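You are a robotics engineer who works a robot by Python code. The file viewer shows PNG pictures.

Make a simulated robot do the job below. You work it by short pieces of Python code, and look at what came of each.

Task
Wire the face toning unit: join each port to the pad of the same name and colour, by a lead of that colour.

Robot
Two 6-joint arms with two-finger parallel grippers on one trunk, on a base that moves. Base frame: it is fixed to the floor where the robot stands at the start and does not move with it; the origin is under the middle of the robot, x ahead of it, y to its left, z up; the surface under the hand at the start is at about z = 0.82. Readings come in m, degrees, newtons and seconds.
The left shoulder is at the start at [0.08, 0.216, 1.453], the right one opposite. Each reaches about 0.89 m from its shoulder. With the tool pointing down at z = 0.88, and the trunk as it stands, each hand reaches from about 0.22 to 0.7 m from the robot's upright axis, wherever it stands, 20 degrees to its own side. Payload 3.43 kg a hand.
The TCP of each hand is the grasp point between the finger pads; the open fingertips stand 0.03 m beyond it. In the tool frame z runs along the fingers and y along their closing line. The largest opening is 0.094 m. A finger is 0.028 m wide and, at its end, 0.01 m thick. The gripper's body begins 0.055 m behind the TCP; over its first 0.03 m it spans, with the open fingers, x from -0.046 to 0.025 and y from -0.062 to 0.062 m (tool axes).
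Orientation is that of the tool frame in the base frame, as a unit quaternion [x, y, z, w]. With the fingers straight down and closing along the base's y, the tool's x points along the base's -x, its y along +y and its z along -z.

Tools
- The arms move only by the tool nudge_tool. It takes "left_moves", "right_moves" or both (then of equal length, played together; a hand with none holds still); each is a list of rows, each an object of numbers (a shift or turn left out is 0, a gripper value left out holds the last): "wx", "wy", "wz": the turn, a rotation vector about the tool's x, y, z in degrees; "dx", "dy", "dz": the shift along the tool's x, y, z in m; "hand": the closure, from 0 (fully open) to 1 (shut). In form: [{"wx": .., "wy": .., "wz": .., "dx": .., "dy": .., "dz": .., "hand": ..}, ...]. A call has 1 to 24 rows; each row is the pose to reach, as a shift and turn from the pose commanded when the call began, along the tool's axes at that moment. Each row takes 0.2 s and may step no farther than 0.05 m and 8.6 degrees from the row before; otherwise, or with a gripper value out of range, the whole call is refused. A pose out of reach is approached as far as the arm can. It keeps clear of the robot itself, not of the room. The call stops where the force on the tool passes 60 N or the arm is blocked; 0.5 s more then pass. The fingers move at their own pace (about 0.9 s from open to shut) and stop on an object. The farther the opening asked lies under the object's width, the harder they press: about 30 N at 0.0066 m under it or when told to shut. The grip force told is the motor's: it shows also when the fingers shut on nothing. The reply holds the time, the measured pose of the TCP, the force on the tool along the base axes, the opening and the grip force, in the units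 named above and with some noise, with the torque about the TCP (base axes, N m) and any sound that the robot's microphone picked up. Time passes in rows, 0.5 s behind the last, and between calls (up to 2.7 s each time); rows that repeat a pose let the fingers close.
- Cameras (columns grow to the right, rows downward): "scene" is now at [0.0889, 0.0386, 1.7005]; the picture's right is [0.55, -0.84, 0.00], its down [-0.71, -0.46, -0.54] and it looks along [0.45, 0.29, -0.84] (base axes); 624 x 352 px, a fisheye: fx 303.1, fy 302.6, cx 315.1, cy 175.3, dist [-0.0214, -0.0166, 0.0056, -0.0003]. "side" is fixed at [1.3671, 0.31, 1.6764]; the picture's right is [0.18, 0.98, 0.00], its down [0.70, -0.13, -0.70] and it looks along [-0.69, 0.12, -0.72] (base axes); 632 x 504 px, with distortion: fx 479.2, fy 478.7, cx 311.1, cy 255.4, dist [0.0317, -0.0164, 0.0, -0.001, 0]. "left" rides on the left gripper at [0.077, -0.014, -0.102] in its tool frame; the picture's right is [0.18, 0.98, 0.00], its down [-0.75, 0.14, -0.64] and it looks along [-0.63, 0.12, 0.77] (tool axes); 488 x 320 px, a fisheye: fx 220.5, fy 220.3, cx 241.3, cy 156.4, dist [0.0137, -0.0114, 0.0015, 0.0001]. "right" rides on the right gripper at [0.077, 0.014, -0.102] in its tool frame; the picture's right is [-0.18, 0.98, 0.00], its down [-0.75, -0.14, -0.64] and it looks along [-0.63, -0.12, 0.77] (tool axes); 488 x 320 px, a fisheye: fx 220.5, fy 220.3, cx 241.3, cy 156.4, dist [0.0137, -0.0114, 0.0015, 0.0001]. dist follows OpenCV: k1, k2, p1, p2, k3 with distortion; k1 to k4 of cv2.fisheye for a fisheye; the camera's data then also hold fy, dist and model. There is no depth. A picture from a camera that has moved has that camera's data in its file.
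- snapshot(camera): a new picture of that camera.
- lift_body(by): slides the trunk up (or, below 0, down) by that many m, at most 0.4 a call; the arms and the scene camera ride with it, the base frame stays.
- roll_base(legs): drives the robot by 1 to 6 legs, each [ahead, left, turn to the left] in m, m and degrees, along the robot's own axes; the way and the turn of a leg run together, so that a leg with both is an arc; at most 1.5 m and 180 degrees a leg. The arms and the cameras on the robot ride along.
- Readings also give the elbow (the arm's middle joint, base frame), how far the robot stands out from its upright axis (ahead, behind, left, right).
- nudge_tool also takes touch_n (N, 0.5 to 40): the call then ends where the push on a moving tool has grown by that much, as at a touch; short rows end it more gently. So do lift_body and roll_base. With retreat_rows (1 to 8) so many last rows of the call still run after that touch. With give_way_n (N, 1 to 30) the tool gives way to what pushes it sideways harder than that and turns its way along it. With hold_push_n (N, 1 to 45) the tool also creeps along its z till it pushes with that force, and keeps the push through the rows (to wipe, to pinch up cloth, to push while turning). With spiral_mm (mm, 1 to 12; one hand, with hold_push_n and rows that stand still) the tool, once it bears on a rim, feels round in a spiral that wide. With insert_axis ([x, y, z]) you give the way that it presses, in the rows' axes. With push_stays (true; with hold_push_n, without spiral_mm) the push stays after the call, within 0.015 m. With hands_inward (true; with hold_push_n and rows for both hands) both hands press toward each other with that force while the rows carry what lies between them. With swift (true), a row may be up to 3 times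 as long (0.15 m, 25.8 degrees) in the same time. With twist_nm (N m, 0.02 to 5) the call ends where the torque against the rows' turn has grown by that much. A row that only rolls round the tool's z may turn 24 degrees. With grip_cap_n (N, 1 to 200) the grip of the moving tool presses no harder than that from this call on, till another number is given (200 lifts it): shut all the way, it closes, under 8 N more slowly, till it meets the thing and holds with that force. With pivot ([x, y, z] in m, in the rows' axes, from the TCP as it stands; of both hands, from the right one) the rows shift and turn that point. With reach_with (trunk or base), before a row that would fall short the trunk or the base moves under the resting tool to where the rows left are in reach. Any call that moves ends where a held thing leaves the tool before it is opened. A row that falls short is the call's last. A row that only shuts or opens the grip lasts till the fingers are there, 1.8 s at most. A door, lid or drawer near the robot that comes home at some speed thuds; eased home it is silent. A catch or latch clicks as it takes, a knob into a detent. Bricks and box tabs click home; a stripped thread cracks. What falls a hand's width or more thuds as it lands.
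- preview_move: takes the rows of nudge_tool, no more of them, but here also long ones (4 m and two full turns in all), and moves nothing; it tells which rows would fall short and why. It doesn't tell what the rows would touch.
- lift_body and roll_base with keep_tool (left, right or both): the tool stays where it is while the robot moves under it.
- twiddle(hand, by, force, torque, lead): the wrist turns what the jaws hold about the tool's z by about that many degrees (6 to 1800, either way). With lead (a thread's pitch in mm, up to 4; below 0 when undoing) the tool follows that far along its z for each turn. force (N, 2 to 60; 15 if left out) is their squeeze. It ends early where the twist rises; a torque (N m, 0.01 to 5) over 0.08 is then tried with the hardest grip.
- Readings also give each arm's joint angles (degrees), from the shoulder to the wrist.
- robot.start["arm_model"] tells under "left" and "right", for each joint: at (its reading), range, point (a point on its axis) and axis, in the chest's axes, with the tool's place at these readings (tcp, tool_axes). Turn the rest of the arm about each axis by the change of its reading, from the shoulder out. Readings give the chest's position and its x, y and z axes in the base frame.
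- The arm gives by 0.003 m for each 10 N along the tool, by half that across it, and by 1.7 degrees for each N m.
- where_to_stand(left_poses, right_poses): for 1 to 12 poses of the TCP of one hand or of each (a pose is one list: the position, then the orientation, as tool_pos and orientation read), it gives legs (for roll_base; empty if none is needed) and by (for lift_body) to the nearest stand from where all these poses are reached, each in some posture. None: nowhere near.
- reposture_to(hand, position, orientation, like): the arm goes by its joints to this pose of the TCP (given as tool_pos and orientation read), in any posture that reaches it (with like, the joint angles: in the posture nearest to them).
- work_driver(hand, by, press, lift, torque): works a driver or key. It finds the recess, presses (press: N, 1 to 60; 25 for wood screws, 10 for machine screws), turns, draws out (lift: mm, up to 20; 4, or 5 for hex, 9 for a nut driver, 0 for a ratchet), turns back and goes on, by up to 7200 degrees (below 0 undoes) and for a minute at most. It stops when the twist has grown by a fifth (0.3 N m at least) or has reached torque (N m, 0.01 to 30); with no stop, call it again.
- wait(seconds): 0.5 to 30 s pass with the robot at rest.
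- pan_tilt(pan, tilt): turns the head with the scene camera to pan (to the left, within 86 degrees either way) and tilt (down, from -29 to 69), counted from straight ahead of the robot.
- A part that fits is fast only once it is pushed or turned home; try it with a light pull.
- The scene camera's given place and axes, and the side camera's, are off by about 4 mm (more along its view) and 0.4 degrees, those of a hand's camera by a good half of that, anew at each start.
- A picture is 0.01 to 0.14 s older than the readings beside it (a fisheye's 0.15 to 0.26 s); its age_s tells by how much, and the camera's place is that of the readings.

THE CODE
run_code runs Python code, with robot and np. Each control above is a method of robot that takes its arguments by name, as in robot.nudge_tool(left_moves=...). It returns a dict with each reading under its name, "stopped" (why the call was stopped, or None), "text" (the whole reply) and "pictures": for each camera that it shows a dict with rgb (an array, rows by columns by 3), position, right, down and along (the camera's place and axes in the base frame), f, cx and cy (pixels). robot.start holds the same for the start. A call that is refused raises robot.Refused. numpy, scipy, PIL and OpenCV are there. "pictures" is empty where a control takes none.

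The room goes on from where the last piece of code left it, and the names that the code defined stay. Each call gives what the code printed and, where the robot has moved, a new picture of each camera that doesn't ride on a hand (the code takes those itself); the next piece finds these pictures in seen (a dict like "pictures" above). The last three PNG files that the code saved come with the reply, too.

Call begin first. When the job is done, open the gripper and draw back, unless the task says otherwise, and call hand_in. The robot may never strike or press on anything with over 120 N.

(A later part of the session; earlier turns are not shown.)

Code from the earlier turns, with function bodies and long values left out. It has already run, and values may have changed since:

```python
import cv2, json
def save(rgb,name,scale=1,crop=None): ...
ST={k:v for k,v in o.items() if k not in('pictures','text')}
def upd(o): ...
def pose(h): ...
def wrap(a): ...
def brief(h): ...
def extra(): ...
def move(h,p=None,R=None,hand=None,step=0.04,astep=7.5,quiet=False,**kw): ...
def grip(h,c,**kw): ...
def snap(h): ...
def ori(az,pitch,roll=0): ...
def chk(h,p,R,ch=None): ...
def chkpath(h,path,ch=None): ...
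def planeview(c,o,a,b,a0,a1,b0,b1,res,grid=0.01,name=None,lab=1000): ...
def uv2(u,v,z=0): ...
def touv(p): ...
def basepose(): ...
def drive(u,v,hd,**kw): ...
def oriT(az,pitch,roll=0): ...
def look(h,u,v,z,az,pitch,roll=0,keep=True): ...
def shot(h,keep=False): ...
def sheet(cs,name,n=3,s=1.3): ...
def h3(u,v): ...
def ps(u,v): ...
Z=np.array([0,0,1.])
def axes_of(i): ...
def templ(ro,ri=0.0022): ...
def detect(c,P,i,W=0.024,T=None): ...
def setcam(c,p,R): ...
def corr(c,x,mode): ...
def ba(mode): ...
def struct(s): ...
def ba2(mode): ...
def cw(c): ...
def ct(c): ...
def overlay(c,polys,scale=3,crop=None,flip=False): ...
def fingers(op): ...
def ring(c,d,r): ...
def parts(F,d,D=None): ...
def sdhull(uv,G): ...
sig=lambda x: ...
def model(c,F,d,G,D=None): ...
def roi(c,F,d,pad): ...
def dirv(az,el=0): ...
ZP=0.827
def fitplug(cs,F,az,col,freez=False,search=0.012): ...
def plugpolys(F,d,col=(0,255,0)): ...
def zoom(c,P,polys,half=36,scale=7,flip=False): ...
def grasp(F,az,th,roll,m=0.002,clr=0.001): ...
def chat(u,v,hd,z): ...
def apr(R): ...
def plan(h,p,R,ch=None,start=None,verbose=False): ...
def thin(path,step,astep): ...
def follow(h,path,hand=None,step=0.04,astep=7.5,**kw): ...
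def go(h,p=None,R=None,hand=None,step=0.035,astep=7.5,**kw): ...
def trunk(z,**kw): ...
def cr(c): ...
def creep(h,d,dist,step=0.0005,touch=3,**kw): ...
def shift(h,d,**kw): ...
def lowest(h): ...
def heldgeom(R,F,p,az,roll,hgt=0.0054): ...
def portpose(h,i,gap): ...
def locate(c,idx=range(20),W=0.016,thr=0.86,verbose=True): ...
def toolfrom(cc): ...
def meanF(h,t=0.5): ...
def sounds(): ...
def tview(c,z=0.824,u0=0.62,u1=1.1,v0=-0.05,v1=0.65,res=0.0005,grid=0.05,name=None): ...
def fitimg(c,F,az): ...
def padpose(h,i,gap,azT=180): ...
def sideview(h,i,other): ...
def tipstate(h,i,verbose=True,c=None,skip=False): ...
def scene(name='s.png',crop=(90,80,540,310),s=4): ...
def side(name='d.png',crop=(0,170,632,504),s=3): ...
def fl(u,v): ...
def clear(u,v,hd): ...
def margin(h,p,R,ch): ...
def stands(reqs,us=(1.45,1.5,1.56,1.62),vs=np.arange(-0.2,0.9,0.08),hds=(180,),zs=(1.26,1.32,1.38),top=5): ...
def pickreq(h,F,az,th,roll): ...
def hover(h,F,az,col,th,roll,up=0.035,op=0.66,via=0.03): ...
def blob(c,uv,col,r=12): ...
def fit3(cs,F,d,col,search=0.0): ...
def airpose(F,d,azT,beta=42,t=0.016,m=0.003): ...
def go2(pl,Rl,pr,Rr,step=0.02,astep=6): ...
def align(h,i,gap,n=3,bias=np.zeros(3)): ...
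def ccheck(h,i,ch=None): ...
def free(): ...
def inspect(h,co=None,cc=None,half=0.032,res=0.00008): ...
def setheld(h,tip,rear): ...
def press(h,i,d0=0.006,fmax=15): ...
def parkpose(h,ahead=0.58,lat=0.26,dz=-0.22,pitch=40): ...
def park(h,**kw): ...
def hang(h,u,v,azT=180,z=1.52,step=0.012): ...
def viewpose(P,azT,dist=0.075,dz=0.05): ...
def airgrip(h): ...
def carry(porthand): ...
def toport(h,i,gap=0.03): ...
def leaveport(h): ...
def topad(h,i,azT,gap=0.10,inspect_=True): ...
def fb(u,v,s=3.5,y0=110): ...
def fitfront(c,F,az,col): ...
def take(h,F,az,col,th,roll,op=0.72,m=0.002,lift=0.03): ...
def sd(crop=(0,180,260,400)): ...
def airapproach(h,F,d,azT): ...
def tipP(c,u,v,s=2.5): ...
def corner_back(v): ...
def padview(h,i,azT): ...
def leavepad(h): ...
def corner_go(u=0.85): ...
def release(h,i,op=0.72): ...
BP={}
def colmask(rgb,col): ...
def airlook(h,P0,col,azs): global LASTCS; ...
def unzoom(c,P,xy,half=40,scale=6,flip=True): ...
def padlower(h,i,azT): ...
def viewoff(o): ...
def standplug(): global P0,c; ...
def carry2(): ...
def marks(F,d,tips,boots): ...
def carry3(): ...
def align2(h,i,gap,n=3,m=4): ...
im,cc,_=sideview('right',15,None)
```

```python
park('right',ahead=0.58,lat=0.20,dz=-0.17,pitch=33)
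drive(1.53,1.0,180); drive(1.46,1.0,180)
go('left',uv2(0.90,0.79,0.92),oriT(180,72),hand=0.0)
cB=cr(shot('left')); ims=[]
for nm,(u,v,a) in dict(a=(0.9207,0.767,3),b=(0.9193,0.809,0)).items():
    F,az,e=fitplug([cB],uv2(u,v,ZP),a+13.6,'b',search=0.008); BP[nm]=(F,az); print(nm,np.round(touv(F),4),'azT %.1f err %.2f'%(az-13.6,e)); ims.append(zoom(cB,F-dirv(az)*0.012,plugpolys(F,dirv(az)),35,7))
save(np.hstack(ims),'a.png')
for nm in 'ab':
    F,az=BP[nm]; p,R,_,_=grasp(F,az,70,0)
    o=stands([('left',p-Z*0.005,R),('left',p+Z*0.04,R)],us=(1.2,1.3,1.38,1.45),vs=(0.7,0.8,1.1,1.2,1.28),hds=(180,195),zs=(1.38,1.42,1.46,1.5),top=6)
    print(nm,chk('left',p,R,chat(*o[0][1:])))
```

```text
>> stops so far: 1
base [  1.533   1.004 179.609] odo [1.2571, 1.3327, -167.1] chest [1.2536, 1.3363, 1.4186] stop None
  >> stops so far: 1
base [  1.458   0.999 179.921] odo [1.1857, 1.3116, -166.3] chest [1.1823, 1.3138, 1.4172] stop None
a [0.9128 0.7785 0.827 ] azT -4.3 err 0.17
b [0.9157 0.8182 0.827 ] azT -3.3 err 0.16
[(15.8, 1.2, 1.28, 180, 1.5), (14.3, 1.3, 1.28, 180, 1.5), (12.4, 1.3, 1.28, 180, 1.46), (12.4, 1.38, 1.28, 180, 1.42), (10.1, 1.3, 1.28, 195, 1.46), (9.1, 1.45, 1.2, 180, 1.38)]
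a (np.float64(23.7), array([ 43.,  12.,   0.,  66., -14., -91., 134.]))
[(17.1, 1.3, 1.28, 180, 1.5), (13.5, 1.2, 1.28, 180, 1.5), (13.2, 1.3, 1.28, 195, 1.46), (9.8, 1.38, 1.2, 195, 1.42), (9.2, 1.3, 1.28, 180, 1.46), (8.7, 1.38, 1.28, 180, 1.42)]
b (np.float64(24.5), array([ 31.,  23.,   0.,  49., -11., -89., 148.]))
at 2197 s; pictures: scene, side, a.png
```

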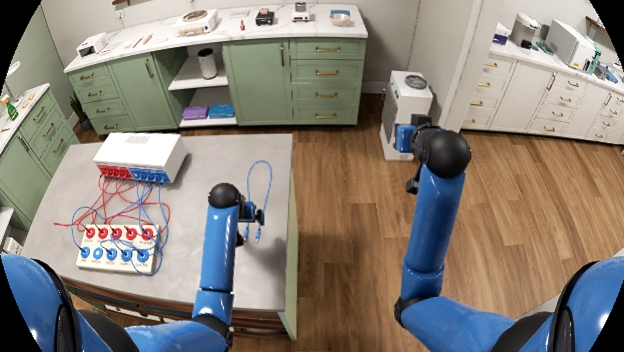

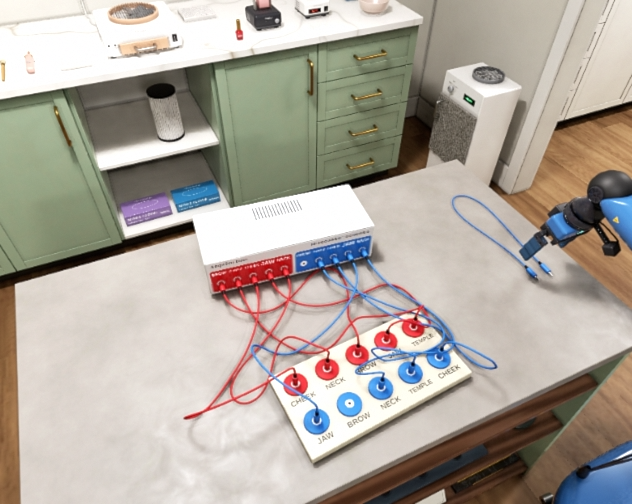

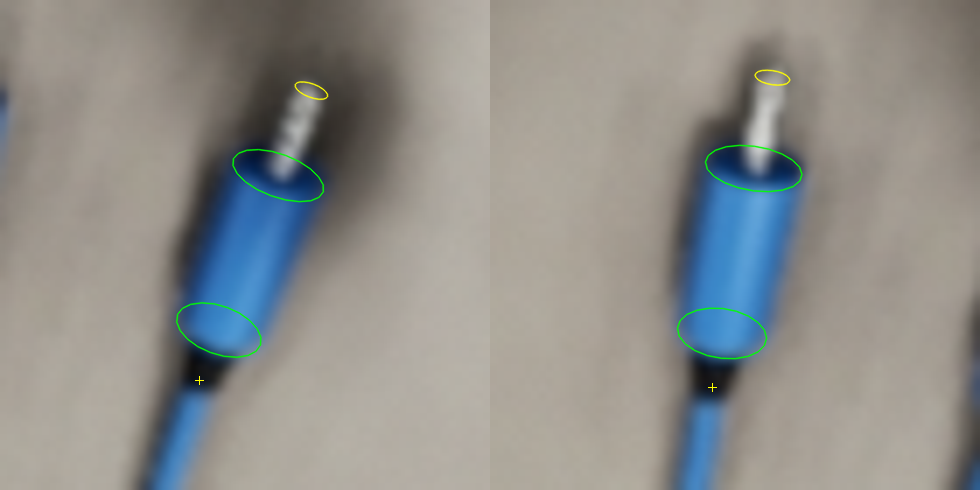

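```python
go('left',uv2(0.92,0.80,1.08),oriT(180,55),hand=0.66)
print(ST.keys())
c0=robot.snapshot(camera='scene')['pictures']['scene']; al=np.array(c0['along']); print('tilt',np.degrees(np.arcsin(-al[2])))
r=robot.pan_tilt(pan=-80,tilt=55); upd(r)
c=robot.snapshot(camera='scene')['pictures']['scene']; save(c['rgb'],'a.png',2)
save(tview(c,0.0,0.4,2.2,0.8,2.3,0.002,0.1),'b.png')
```

```text
dict_keys(['stopped', 'time_s', 'left_tool_pos', 'left_orientation', 'left_wrist_force', 'left_moment', 'left_opening', 'left_gripper_force', 'left_joint angles', 'left_elbow', 'right_tool_pos', 'right_orientation', 'right_wrist_force', 'right_moment', 'right_opening', 'right_gripper_force', 'right_joint angles', 'right_elbow', 'trunk travel left (down, up)', 'robot x, y, heading', 'stands out', 'chest position', 'chest axes', 'head pan, tilt', 'left hand out of reach, approached as far as the arm can', "left joints allow a turn about the tool's z of", 'text', "right joints allow a turn about the tool's z of", 'stops so far', 'stopped in leg 1', 'left_mean force', 'right_mean force', 'stopped in row 17 (left hand)', 'heard', 'stopped in row 15 (right hand)', 'stopped in row 12 (right hand)', 'right hand out of reach, approached as far as the arm can', 'stopped in row 9 (right hand)', 'stopped in row 10 (right hand)', 'stopped in row 16 (left hand)', 'stopped in row 13 (right hand)', 'stopped in row 13 (left hand)', 'stopped in row 14 (left hand)', 'stopped in row 11 (left hand)', 'stopped in row 18 (left hand)', 'stopped in row 12 (left hand)', 'stopped in row 16 (right hand)', 'stopped in row 14 (right hand)'])
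tilt 50.07632187130729
at 2200 s; pictures: scene, side, a.png, b.png
```

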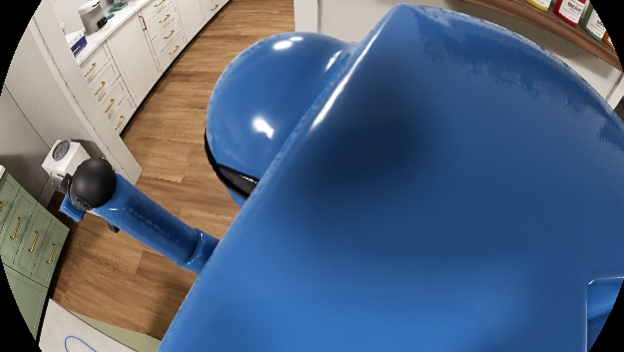

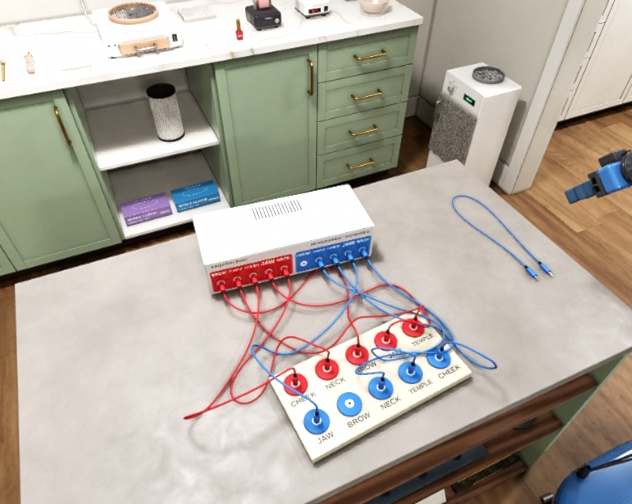

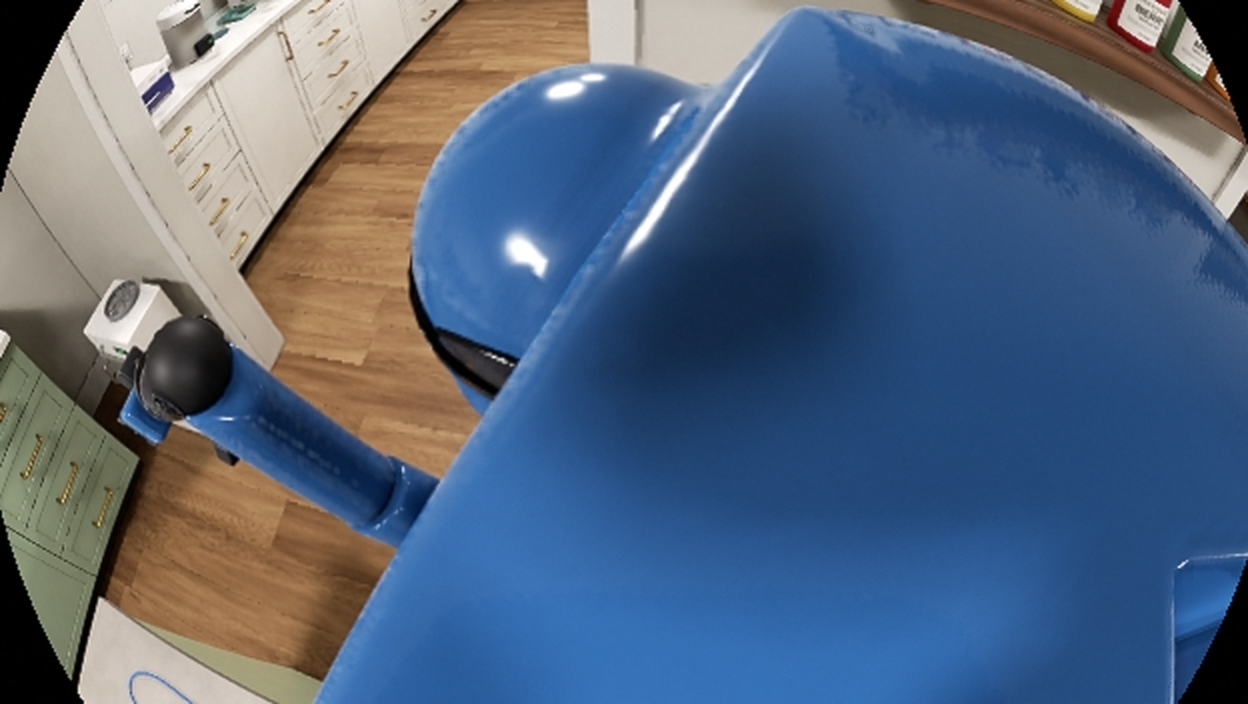

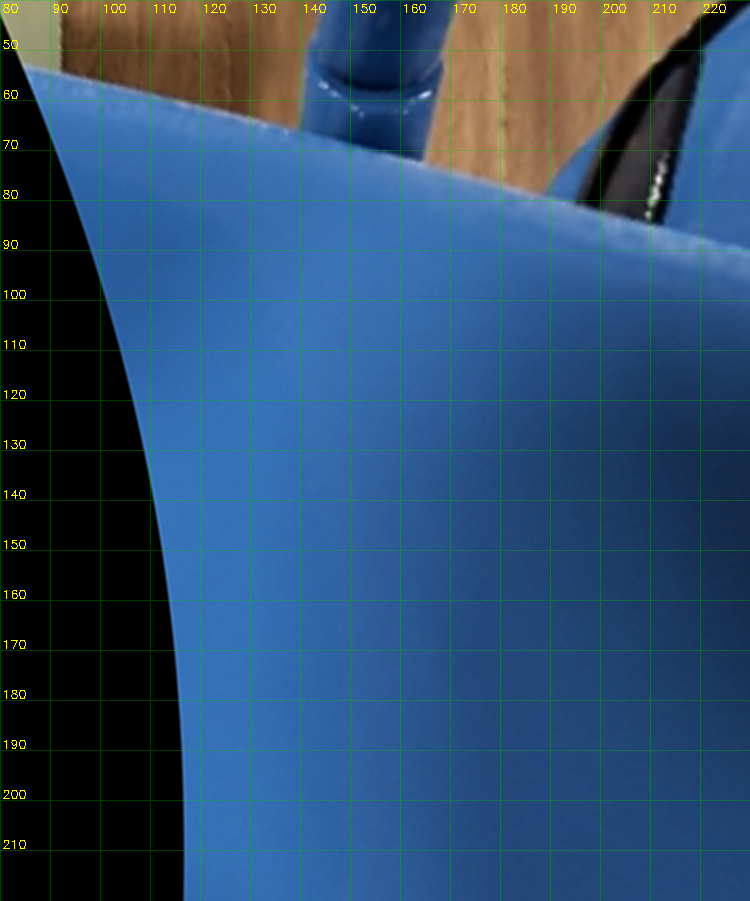

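```python
upd(robot.pan_tilt(pan=0,tilt=50))
p,R=uv2(1.02,1.30,1.02),oriT(70,68); print(chk('right',p,R))
go('right',p,R,hand=0.0)
c=cw(shot('right')); save(c['rgb'][::-1,::-1],'a.png',2.5)
save(tview(c,0.0,0.6,2.2,0.9,2.3,0.002,0.1),'b.png'); print(ST['stands out'],ST['trunk travel left (down, up)'])
```

```text
(np.float64(-11.8), array([   2.,   10.,    0.,  113.,  -26., -127.,   93.]))
Traceback (most recent call last):
  File "code193", line 3, in <module>
    go('right',p,R,hand=0.0)
    ~~^^^^^^^^^^^^^^^^^^^^^^
  File "code27", line 52, in go
    if b is None or b[1]<0.5: raise RuntimeError('no path %s'%(None if b is None else (b[1],b[2]),))
                              ^^^^^^^^^^^^^^^^^^^^^^^^^^^^^^^^^^^^^^^^^^^^^^^^^^^^^^^^^^^^^^^^^^^^^^
RuntimeError: no path (np.float64(-11.831578062680236), array([   1.6991,   10.0721,    0.    ,  112.6249,  -26.3939, -126.8316,   92.9738]))
at 2202 s; pictures: scene, side
```

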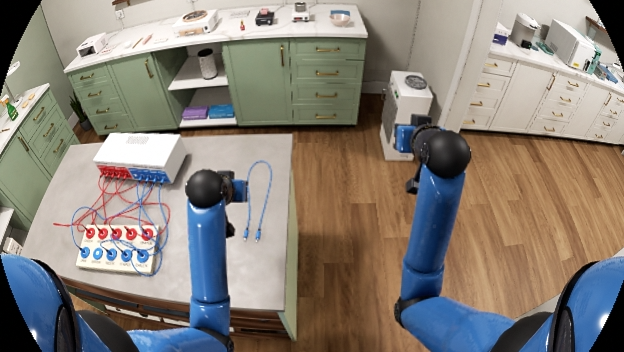

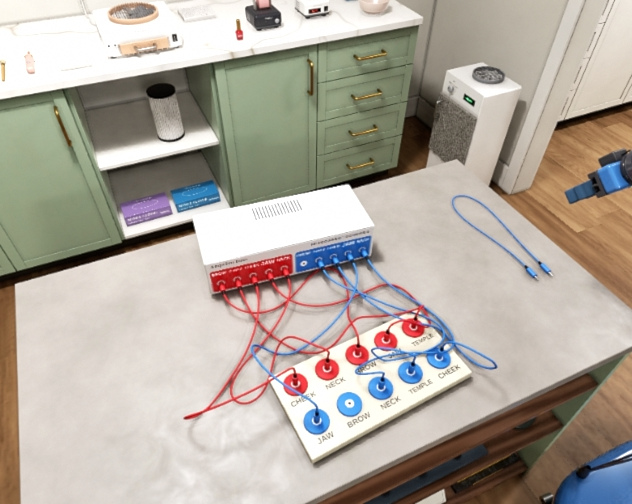

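```python
p,R=uv2(1.05,1.28,0.84),oriT(70,72); print(chk('right',p,R))
go('right',p,R,hand=0.0)
c=cw(shot('right')); save(c['rgb'][::-1,::-1],'a.png',2.5)
save(tview(c,0.0,0.6,2.2,0.9,2.3,0.002,0.1),'b.png'); print(ST['stands out'],ST['trunk travel left (down, up)'])
```

```text
(np.float64(16.6), array([  1.,  -1.,   0.,  93., -17., -98., 108.]))
[0.569, 0.397, 0.354, 0.373] [-0.75, 0.09]
at 2207 s; pictures: scene, side, a.png, b.png
```

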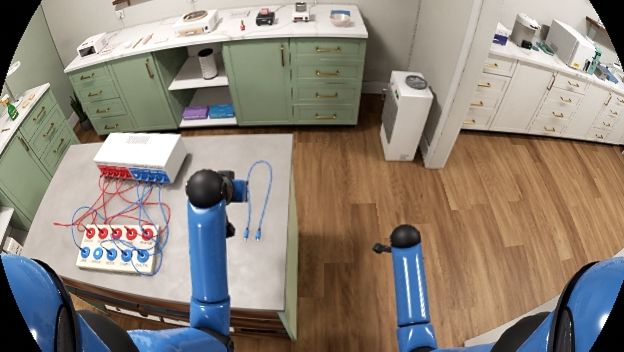

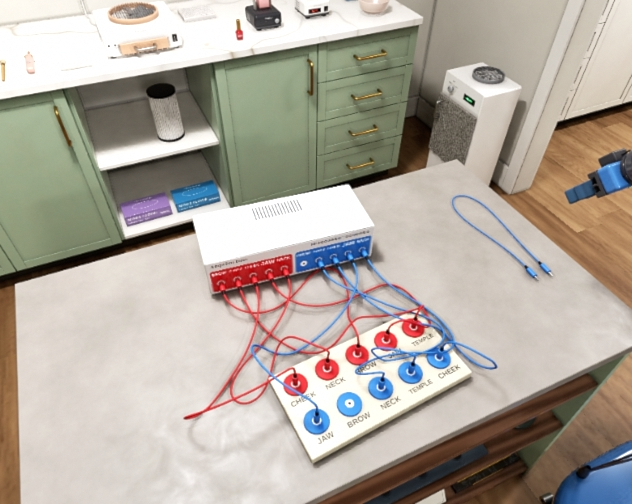

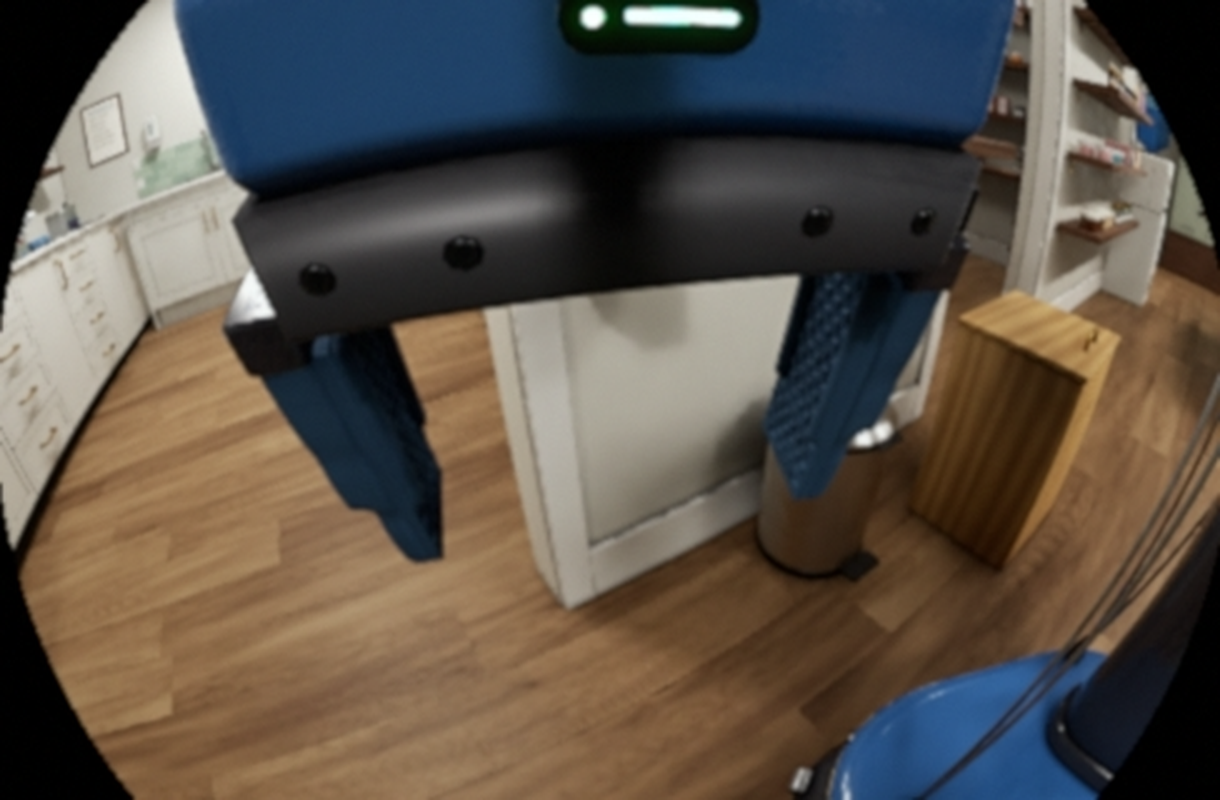

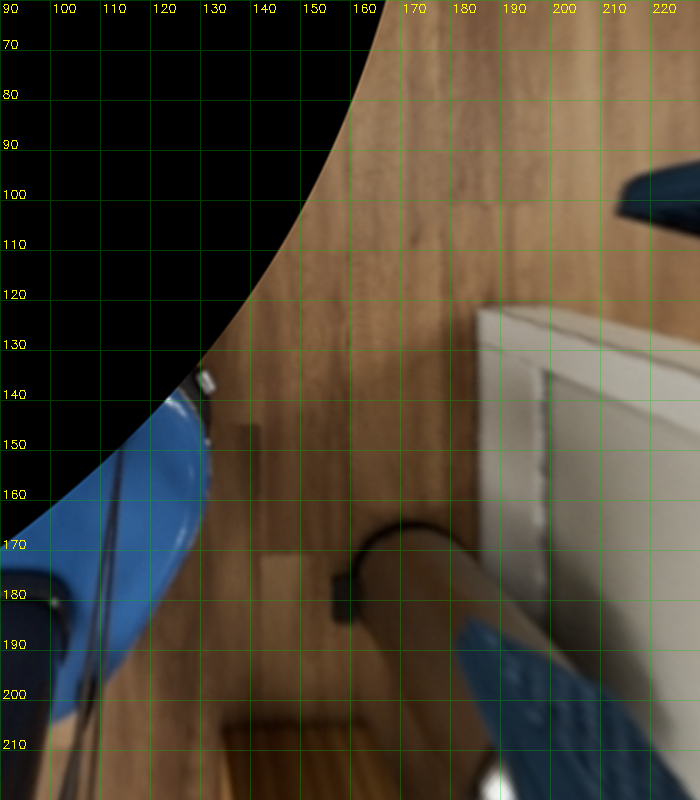

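```python
park('right',ahead=0.52,lat=0.18,dz=-0.22,pitch=35)
trunk(1.48)
drive(1.46,1.28,180)
assert not ST['stopped']
drive(1.30,1.28,180)
print(touv(pose('left')[0]))
F,az=BP['a']; p,R,_,_=grasp(F,az,70,0)
b=plan('left',p+Z*0.05,R); print(None if b is None else b[1:3])
Rm=oriT(270,75); b=plan('left',p+Z*0.10,Rm); print(None if b is None else b[1:3])
```

```text
>> stops so far: 1
base [  1.46    1.287 179.921] odo [1.1174, 1.5907, -166.4] chest [1.1161, 1.5945, 1.4755] stop None
  >> stops so far: 1
base [  1.301   1.276 179.997] odo [0.9644, 1.5469, -166.6] chest [0.9649, 1.5461, 1.4756] stop None
[0.7611 1.0767 1.1405]
(np.float64(10.315467001610315), array([  34.2475,   22.7023,    0.    ,   63.3411,  -12.619 , -101.7151,  140.5586]))
(np.float64(18.593927521062795), array([ 34.2207,   7.731 ,   0.    ,  94.4367, -12.4232, -93.5807,  54.0659]))
at 2217 s; pictures: scene, side
```

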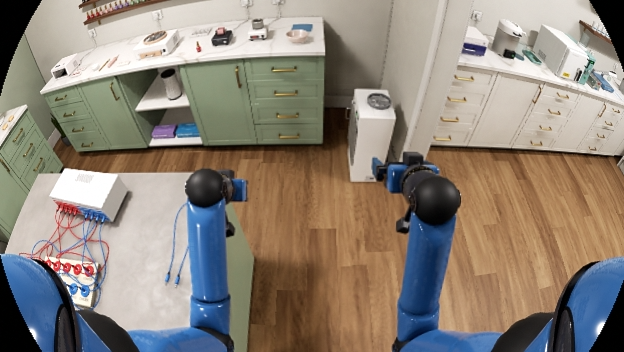

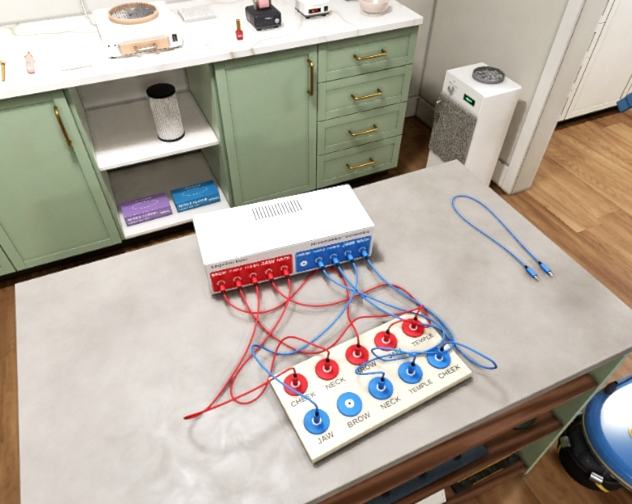

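```python
go('left',p+Z*0.11,Rm)
F,az,c=hover('left',F,az,'b',70,0,via=0.02)
save(np.hstack([fitimg(c,F,az),cv2.resize(c['rgb'][::-1,::-1],(976,640))]),'a.png'); print(touv(F)); brief('left')
print(chk('left',*grasp(F-Z*0.008,az,70,0)[:2]),[(k,np.round(touv(np.array(ST[k])),3)) for k in ST if 'elbow' in k])
```

```text
plug [0.7038 0.9721 0.827 ] az 9.5 err 0.11
[0.9126 0.7794 0.827 ]
left t 2224.7 pos [0.679, 0.9679, 0.8874] F [0.4, 0.2, -0.2] open 0.0323 grip 0.1 q [34.4, 23.0, 0.0, 60.1, -12.4, -98.4, 141.1] stop: None
(np.float64(24.3), array([ 34.,  26.,   0.,  49., -12., -91., 143.])) [('left_elbow', array([1.074, 0.958, 1.159])), ('right_elbow', array([1.136, 1.482, 1.122]))]
at 2225 s; pictures: scene, side, a.png
```

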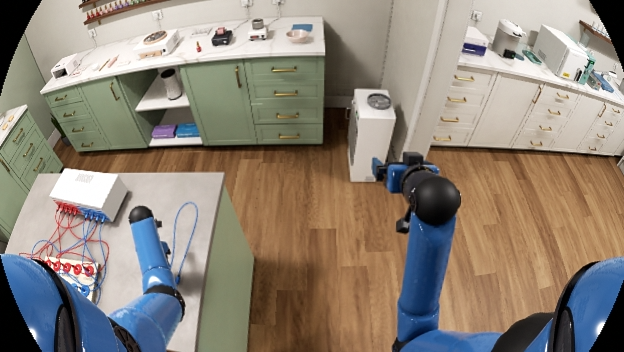

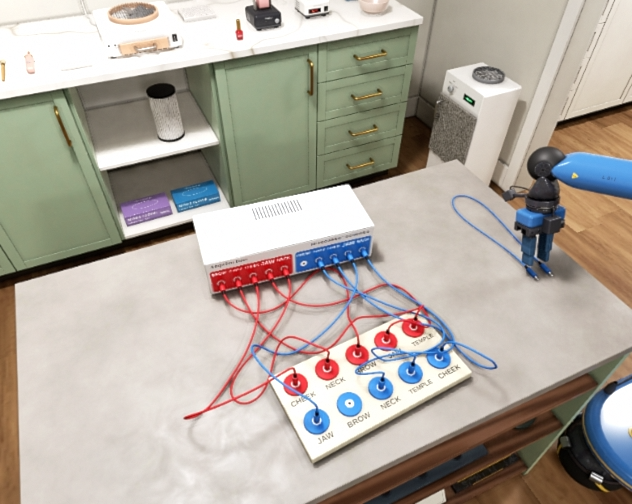

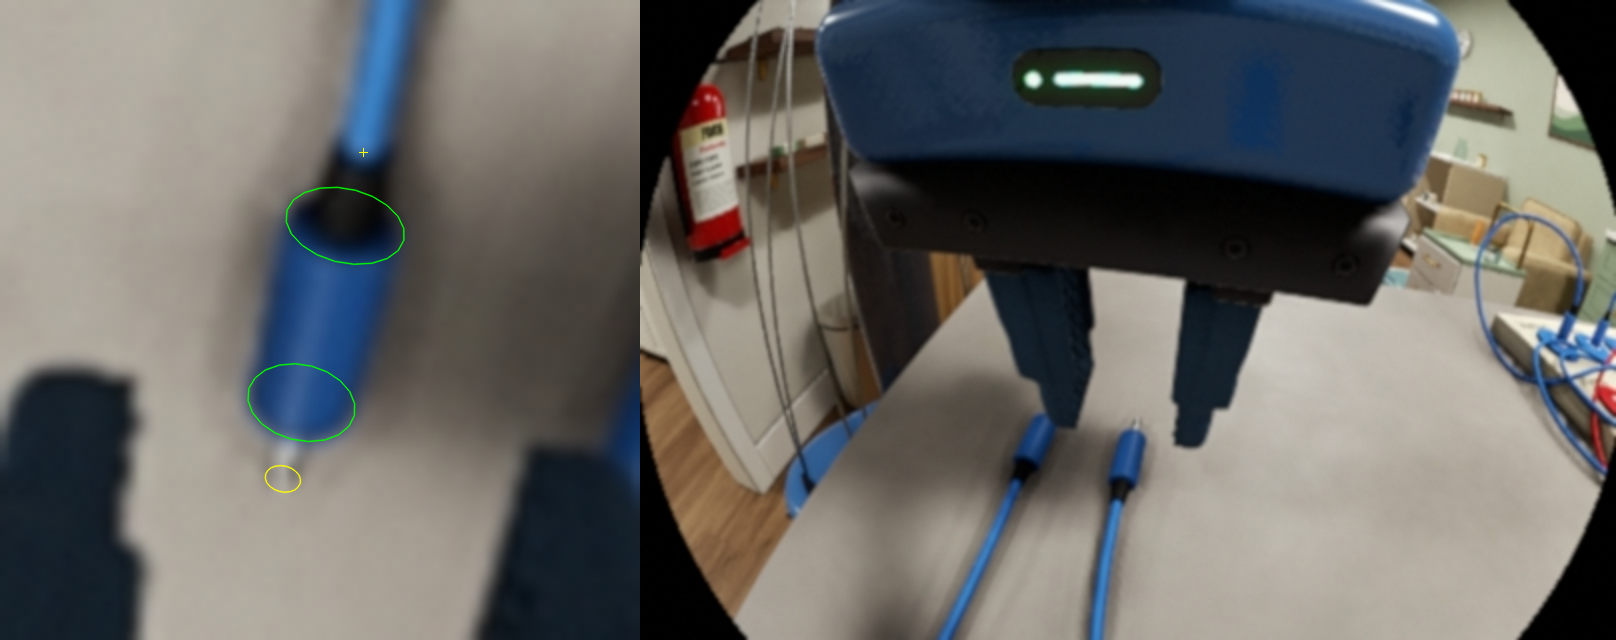

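```python
save(take('left',F,az,'b',70,0,m=0.003),'a.png')
```

```text
touch at 0.8203 stopped [-0.1, 0.6, 1.2]
  >> left_mean force: [0.15, 0.14, -0.1] | right_mean force: [0.04, -0.12, -0.23] | left joints allow a turn about the tool's z of: [310.0, -20.0] | stops so far: 1
left t 2232.1 pos [0.6794, 0.9687, 0.8533] F [-0.5, 0.5, 0.0] open 0.0105 grip 30.1 q [34.2, 25.4, 0.0, 49.7, -12.4, -91.2, 143.4] stop: None
held (array([-0.0152,  0.    ,  0.035 ]), array([-0.9384,  0.    ,  0.3457])) daz -0.3 err 0.15 front -0.6 moved [ 1.3 -1.2 -1. ]
at 2234 s; pictures: scene, side, a.png
```

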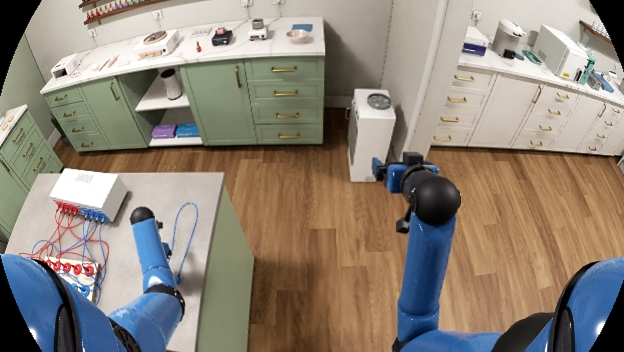

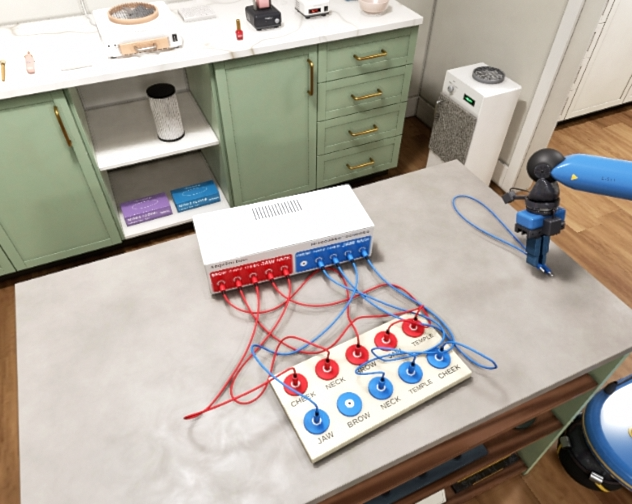

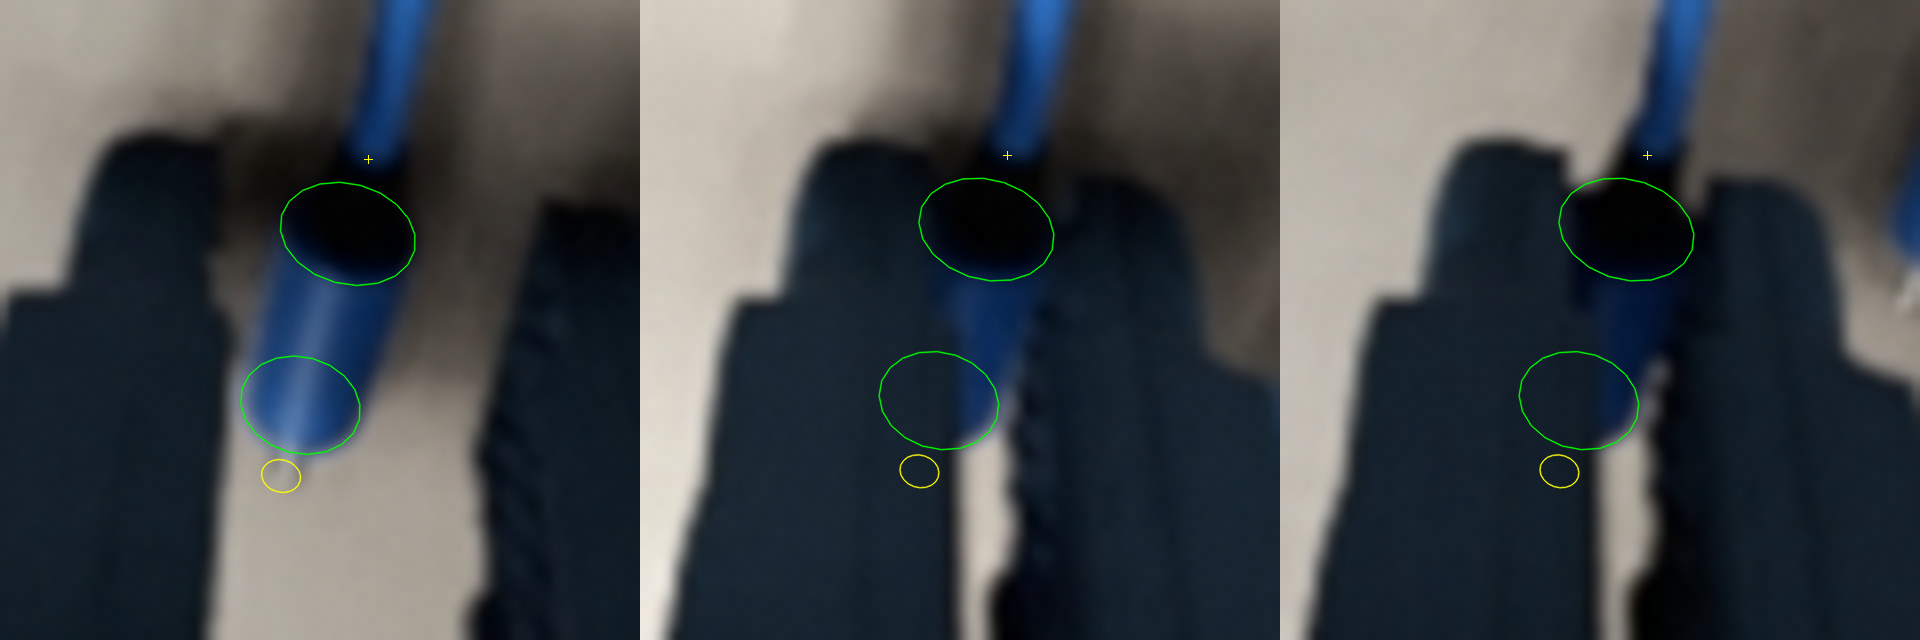

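```python
go('left',uv2(0.85,0.72,0.97),oriT(295,68),step=0.012,astep=5)
go('left',uv2(0.78,0.69,1.12),oriT(240,45),step=0.012,astep=5)
c=side('a.png',crop=(330,110,632,380),s=3)
go('left',uv2(0.76,0.69,1.30),oriT(220,12),step=0.012)
c=side('b.png',crop=(330,110,632,380),s=3)
go('left',uv2(0.77,0.70,1.45),oriT(218,-20),step=0.012)
go('left',*hang('left',0.77,0.70,218,1.60),step=0.012)
c=side('c.png',crop=(330,110,632,380),s=3); brief('left')
```

```text
left t 2253.8 pos [0.6014, 0.8837, 1.5894] F [0.1, -0.6, -0.3] open 0.0105 grip 30.6 q [39.0, 38.6, 0.0, 129.7, 1.1, -58.0, -0.1] stop: None
at 2254 s; pictures: scene, side, a.png, b.png, c.png
```

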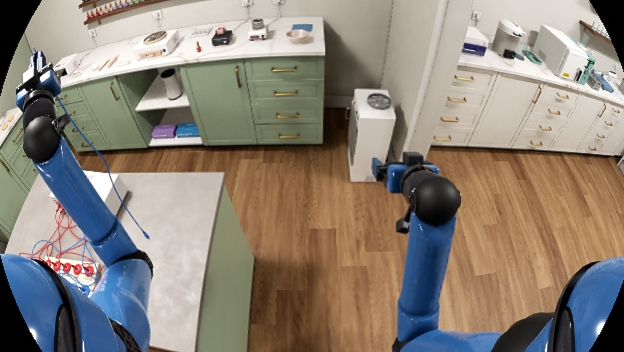

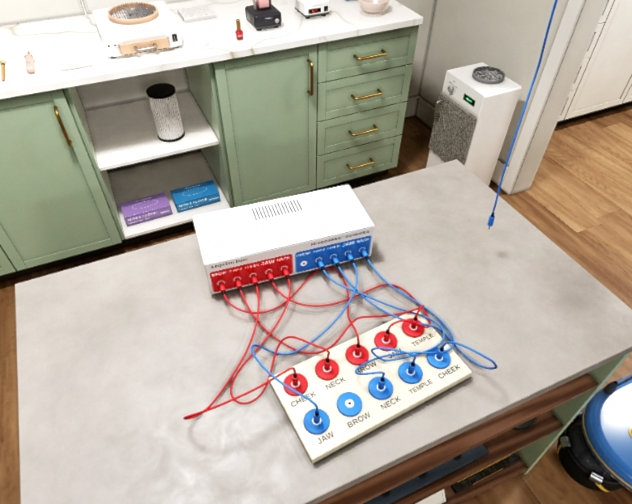

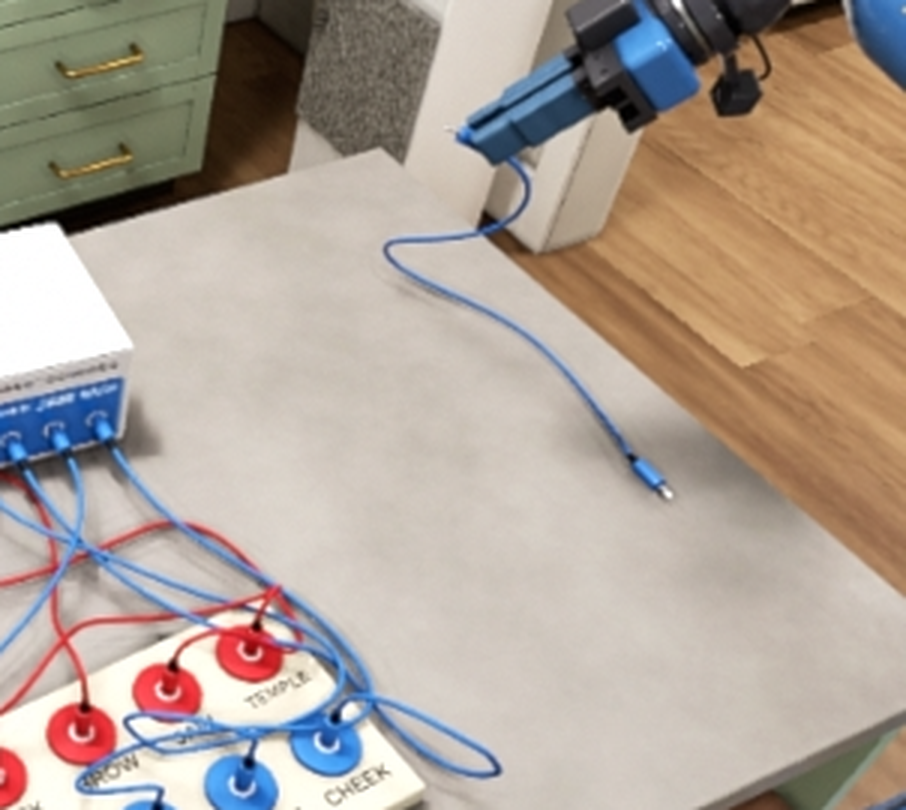

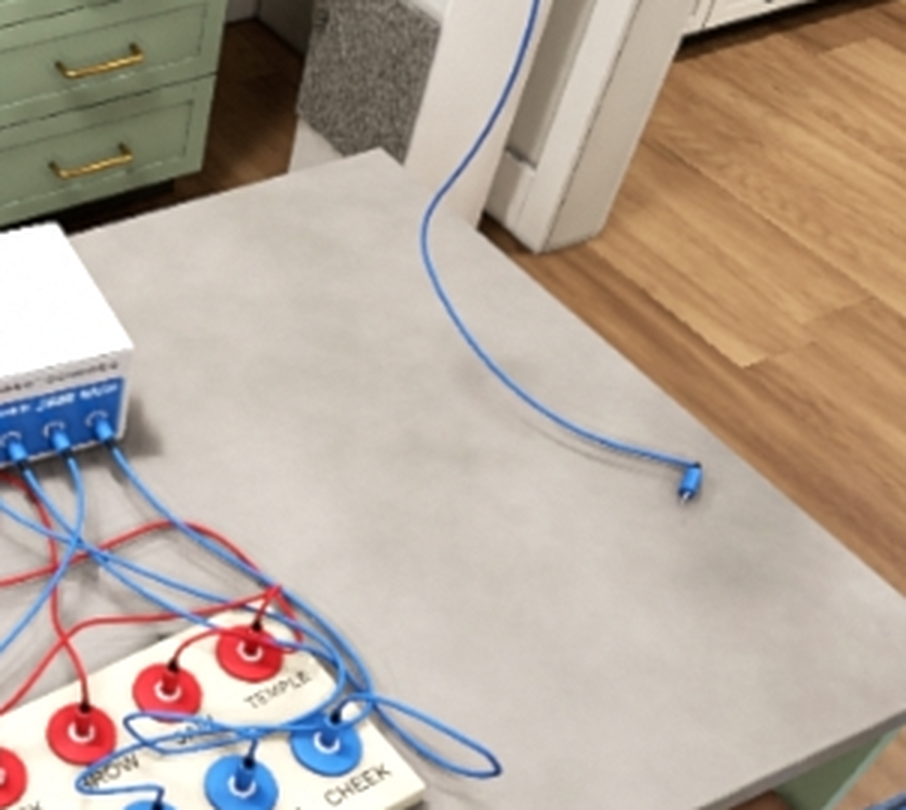

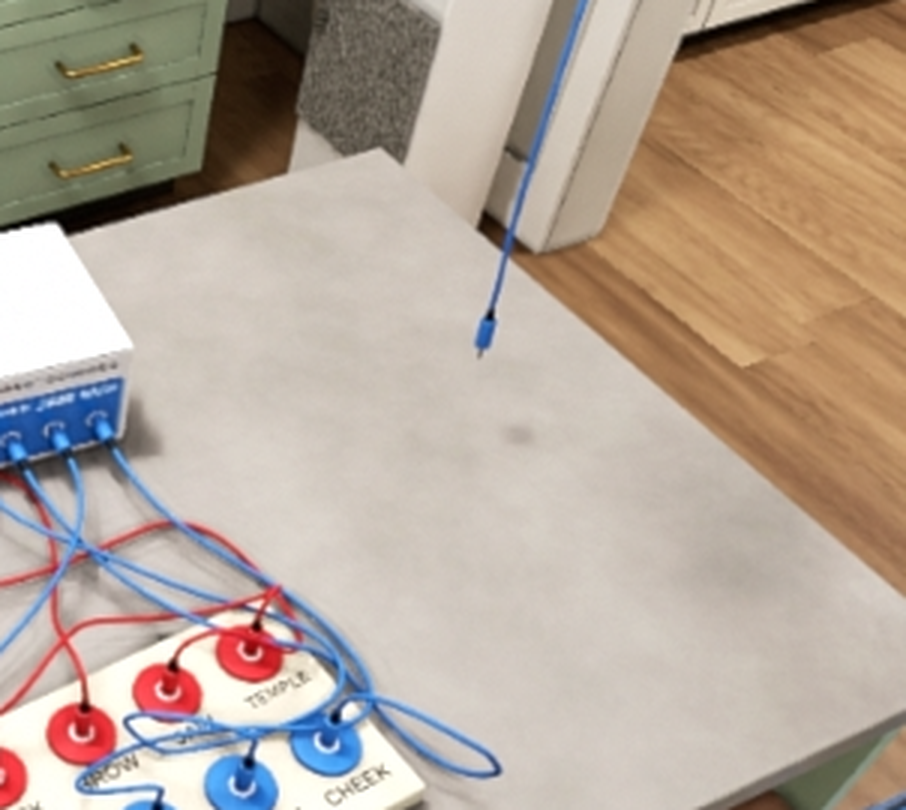

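```python
go('left',*hang('left',0.72,1.0,190,1.61),step=0.015)
go('left',*hang('left',0.72,1.28,180,1.61),step=0.015)
drive(1.46,1.28,180); assert not ST['stopped']
drive(1.47,0.95,180); assert not ST['stopped']
trunk(1.45)
drive(1.62,0.72,180); assert not ST['stopped']
go('left',*hang('left',1.04,0.71,180,1.59),step=0.01)
upd(robot.wait(seconds=5))
go('left',*hang('left',1.04,0.71,180,1.519),step=0.006)
P0=uv2(1.04,0.71,0.847)
go('right',*viewpose(P0+Z*0.10,195,0.12),hand=0.0)
go('right',*viewpose(P0,190,0.09),step=0.02)
c=shot('right'); save(c['rgb'][::-1,::-1],'a.png',2.5)
```

```text
>> stops so far: 1
base [  1.462   1.279 179.98 ] odo [1.1194, 1.5835, -166.5] chest [1.1204, 1.5868, 1.4759] stop None
  >> stops so far: 1
base [  1.466   0.955 179.939] odo [1.2005, 1.2709, -166.4] chest [1.2006, 1.2732, 1.4748] stop None
  >> stops so far: 1
base [  1.621   0.72  179.968] odo [1.4054, 1.0819, -166.2] chest [1.406, 1.0809, 1.4515] stop None
at 2289 s; pictures: scene, side, a.png
```

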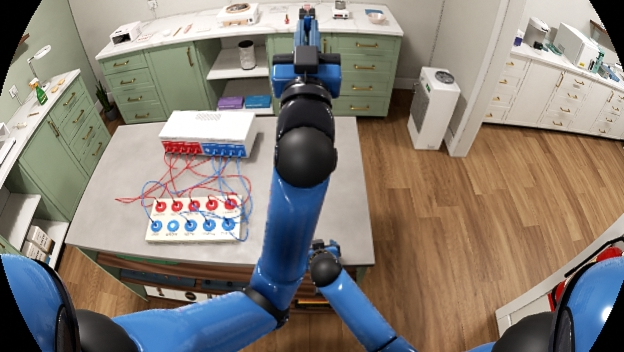

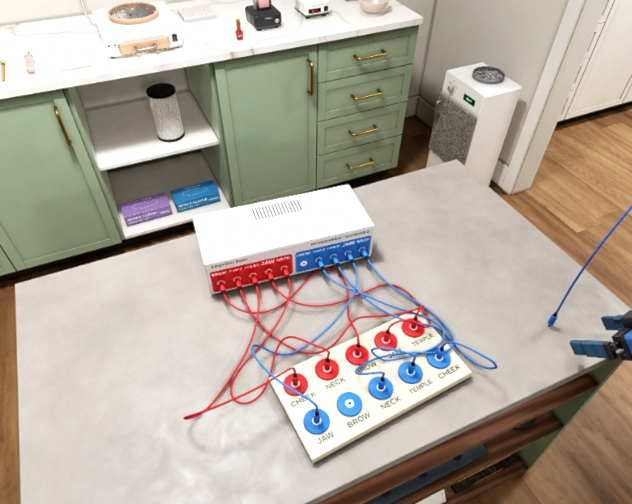

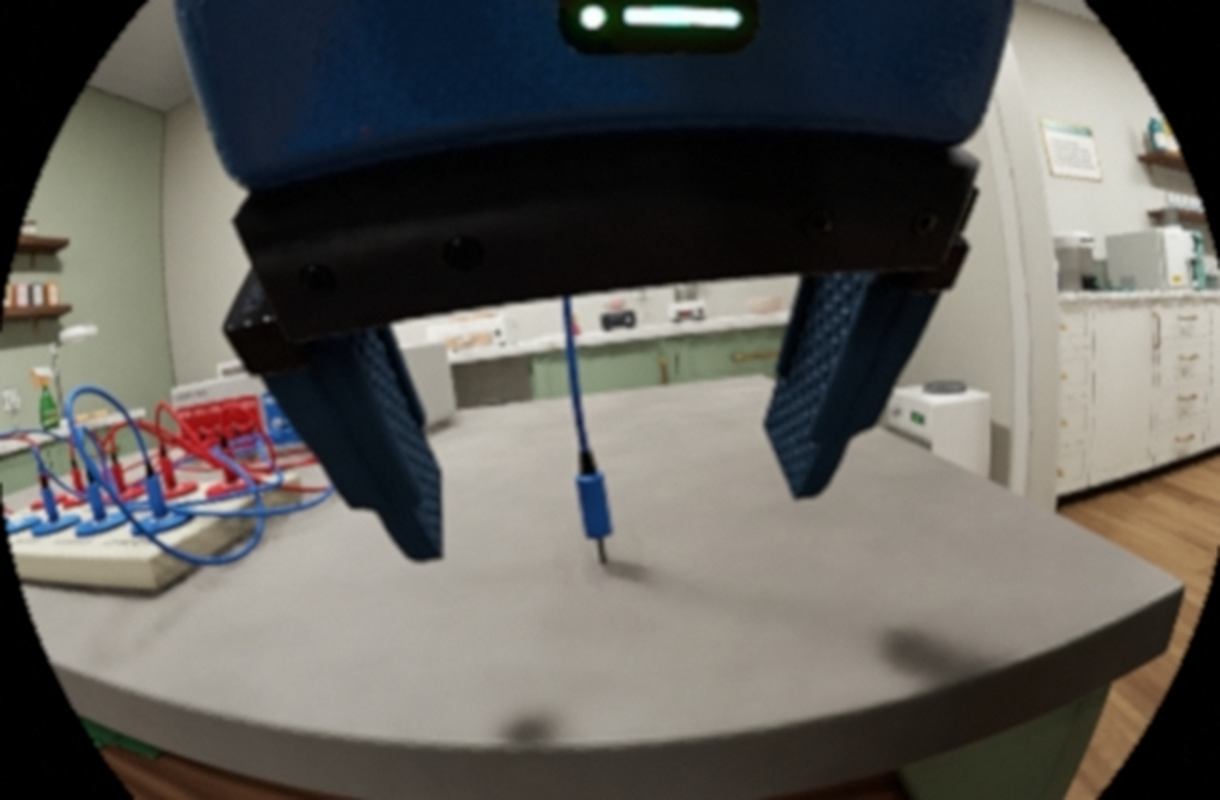

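```python
P0=tipP(c,604,563); print(touv(P0))
F,d,im=airlook('right',P0,'B',(166,210))
save(im[:,:960],'a.png')
```

```text
[1.0421 0.7075 0.847 ]
[1.0382 0.7056 0.847 ] [array([-0.7, -2.2]), array([0. , 2.3])]
F [1.0394 0.7057 0.8354] d [ 0.1134  0.034  -0.993 ] err 0.13
at 2293 s; pictures: scene, side, a.png
```

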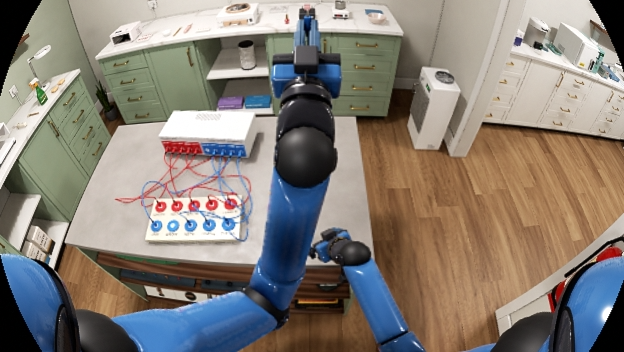

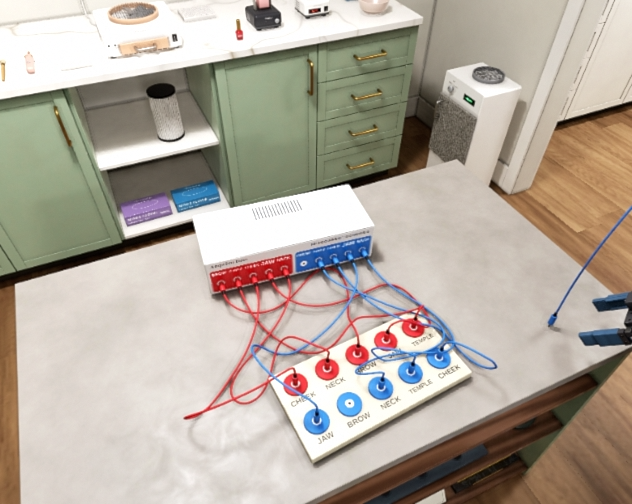

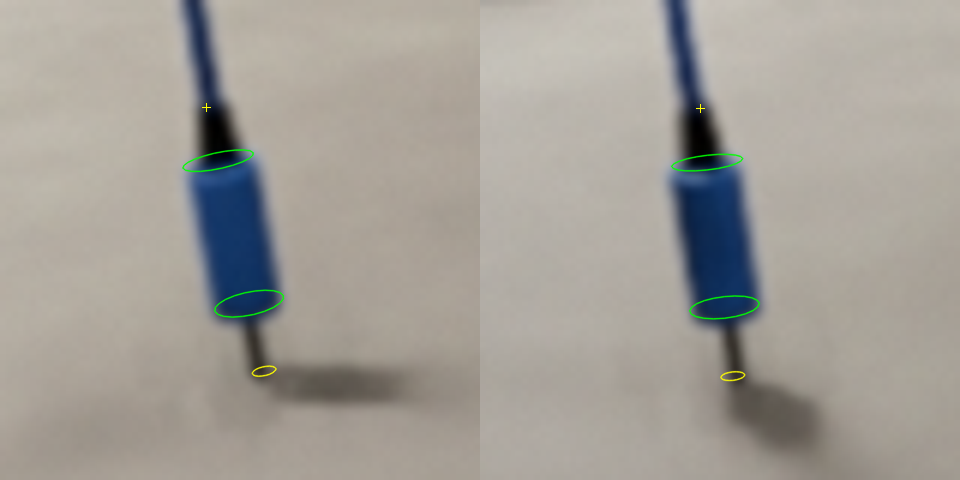

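```python
print(F,d)
brief('left'); brief('right')
```

```text
[0.8444 0.9303 0.8354] [ 0.1022  0.0597 -0.993 ]
left t 2293.0 pos [0.8719, 0.9402, 1.507] F [0.6, -0.5, -0.6] open 0.0105 grip 29.8 q [-36.0, 28.3, 0.0, 132.1, -42.9, -54.4, 13.7] stop: None
right t 2293.0 pos [0.9007, 0.9846, 0.9072] F [1.0, 0.1, 0.4] open 0.0934 grip 0.0 q [-21.4, -2.9, 0.0, 94.4, 7.7, -49.9, -11.4] stop: None
at 2293 s; pictures: none, as the robot has not moved
```

```python
F,d=marks(F,d,[(260,378),(257,381)],[(212,106),(217,108)])
save(airapproach('right',F+Z*0.0005,d,185),'a.png',0.8)
brief('right')
```

```text
[1.0389 0.7059 0.8208] [array([0., 0.]), array([ 0., -0.])] [array([0. , 0.1]), array([-0. , -0.1])] 0.048967566463266235 [ 0.0279  0.0207 -0.9994]
right t 2296.3 pos [0.8599, 0.935, 0.8696] F [-0.3, 0.6, 0.9] open 0.0513 grip 0.0 q [-32.3, 10.7, 0.0, 71.8, -24.7, -47.9, 37.6] stop: None
at 2296 s; pictures: scene, side, a.png
```

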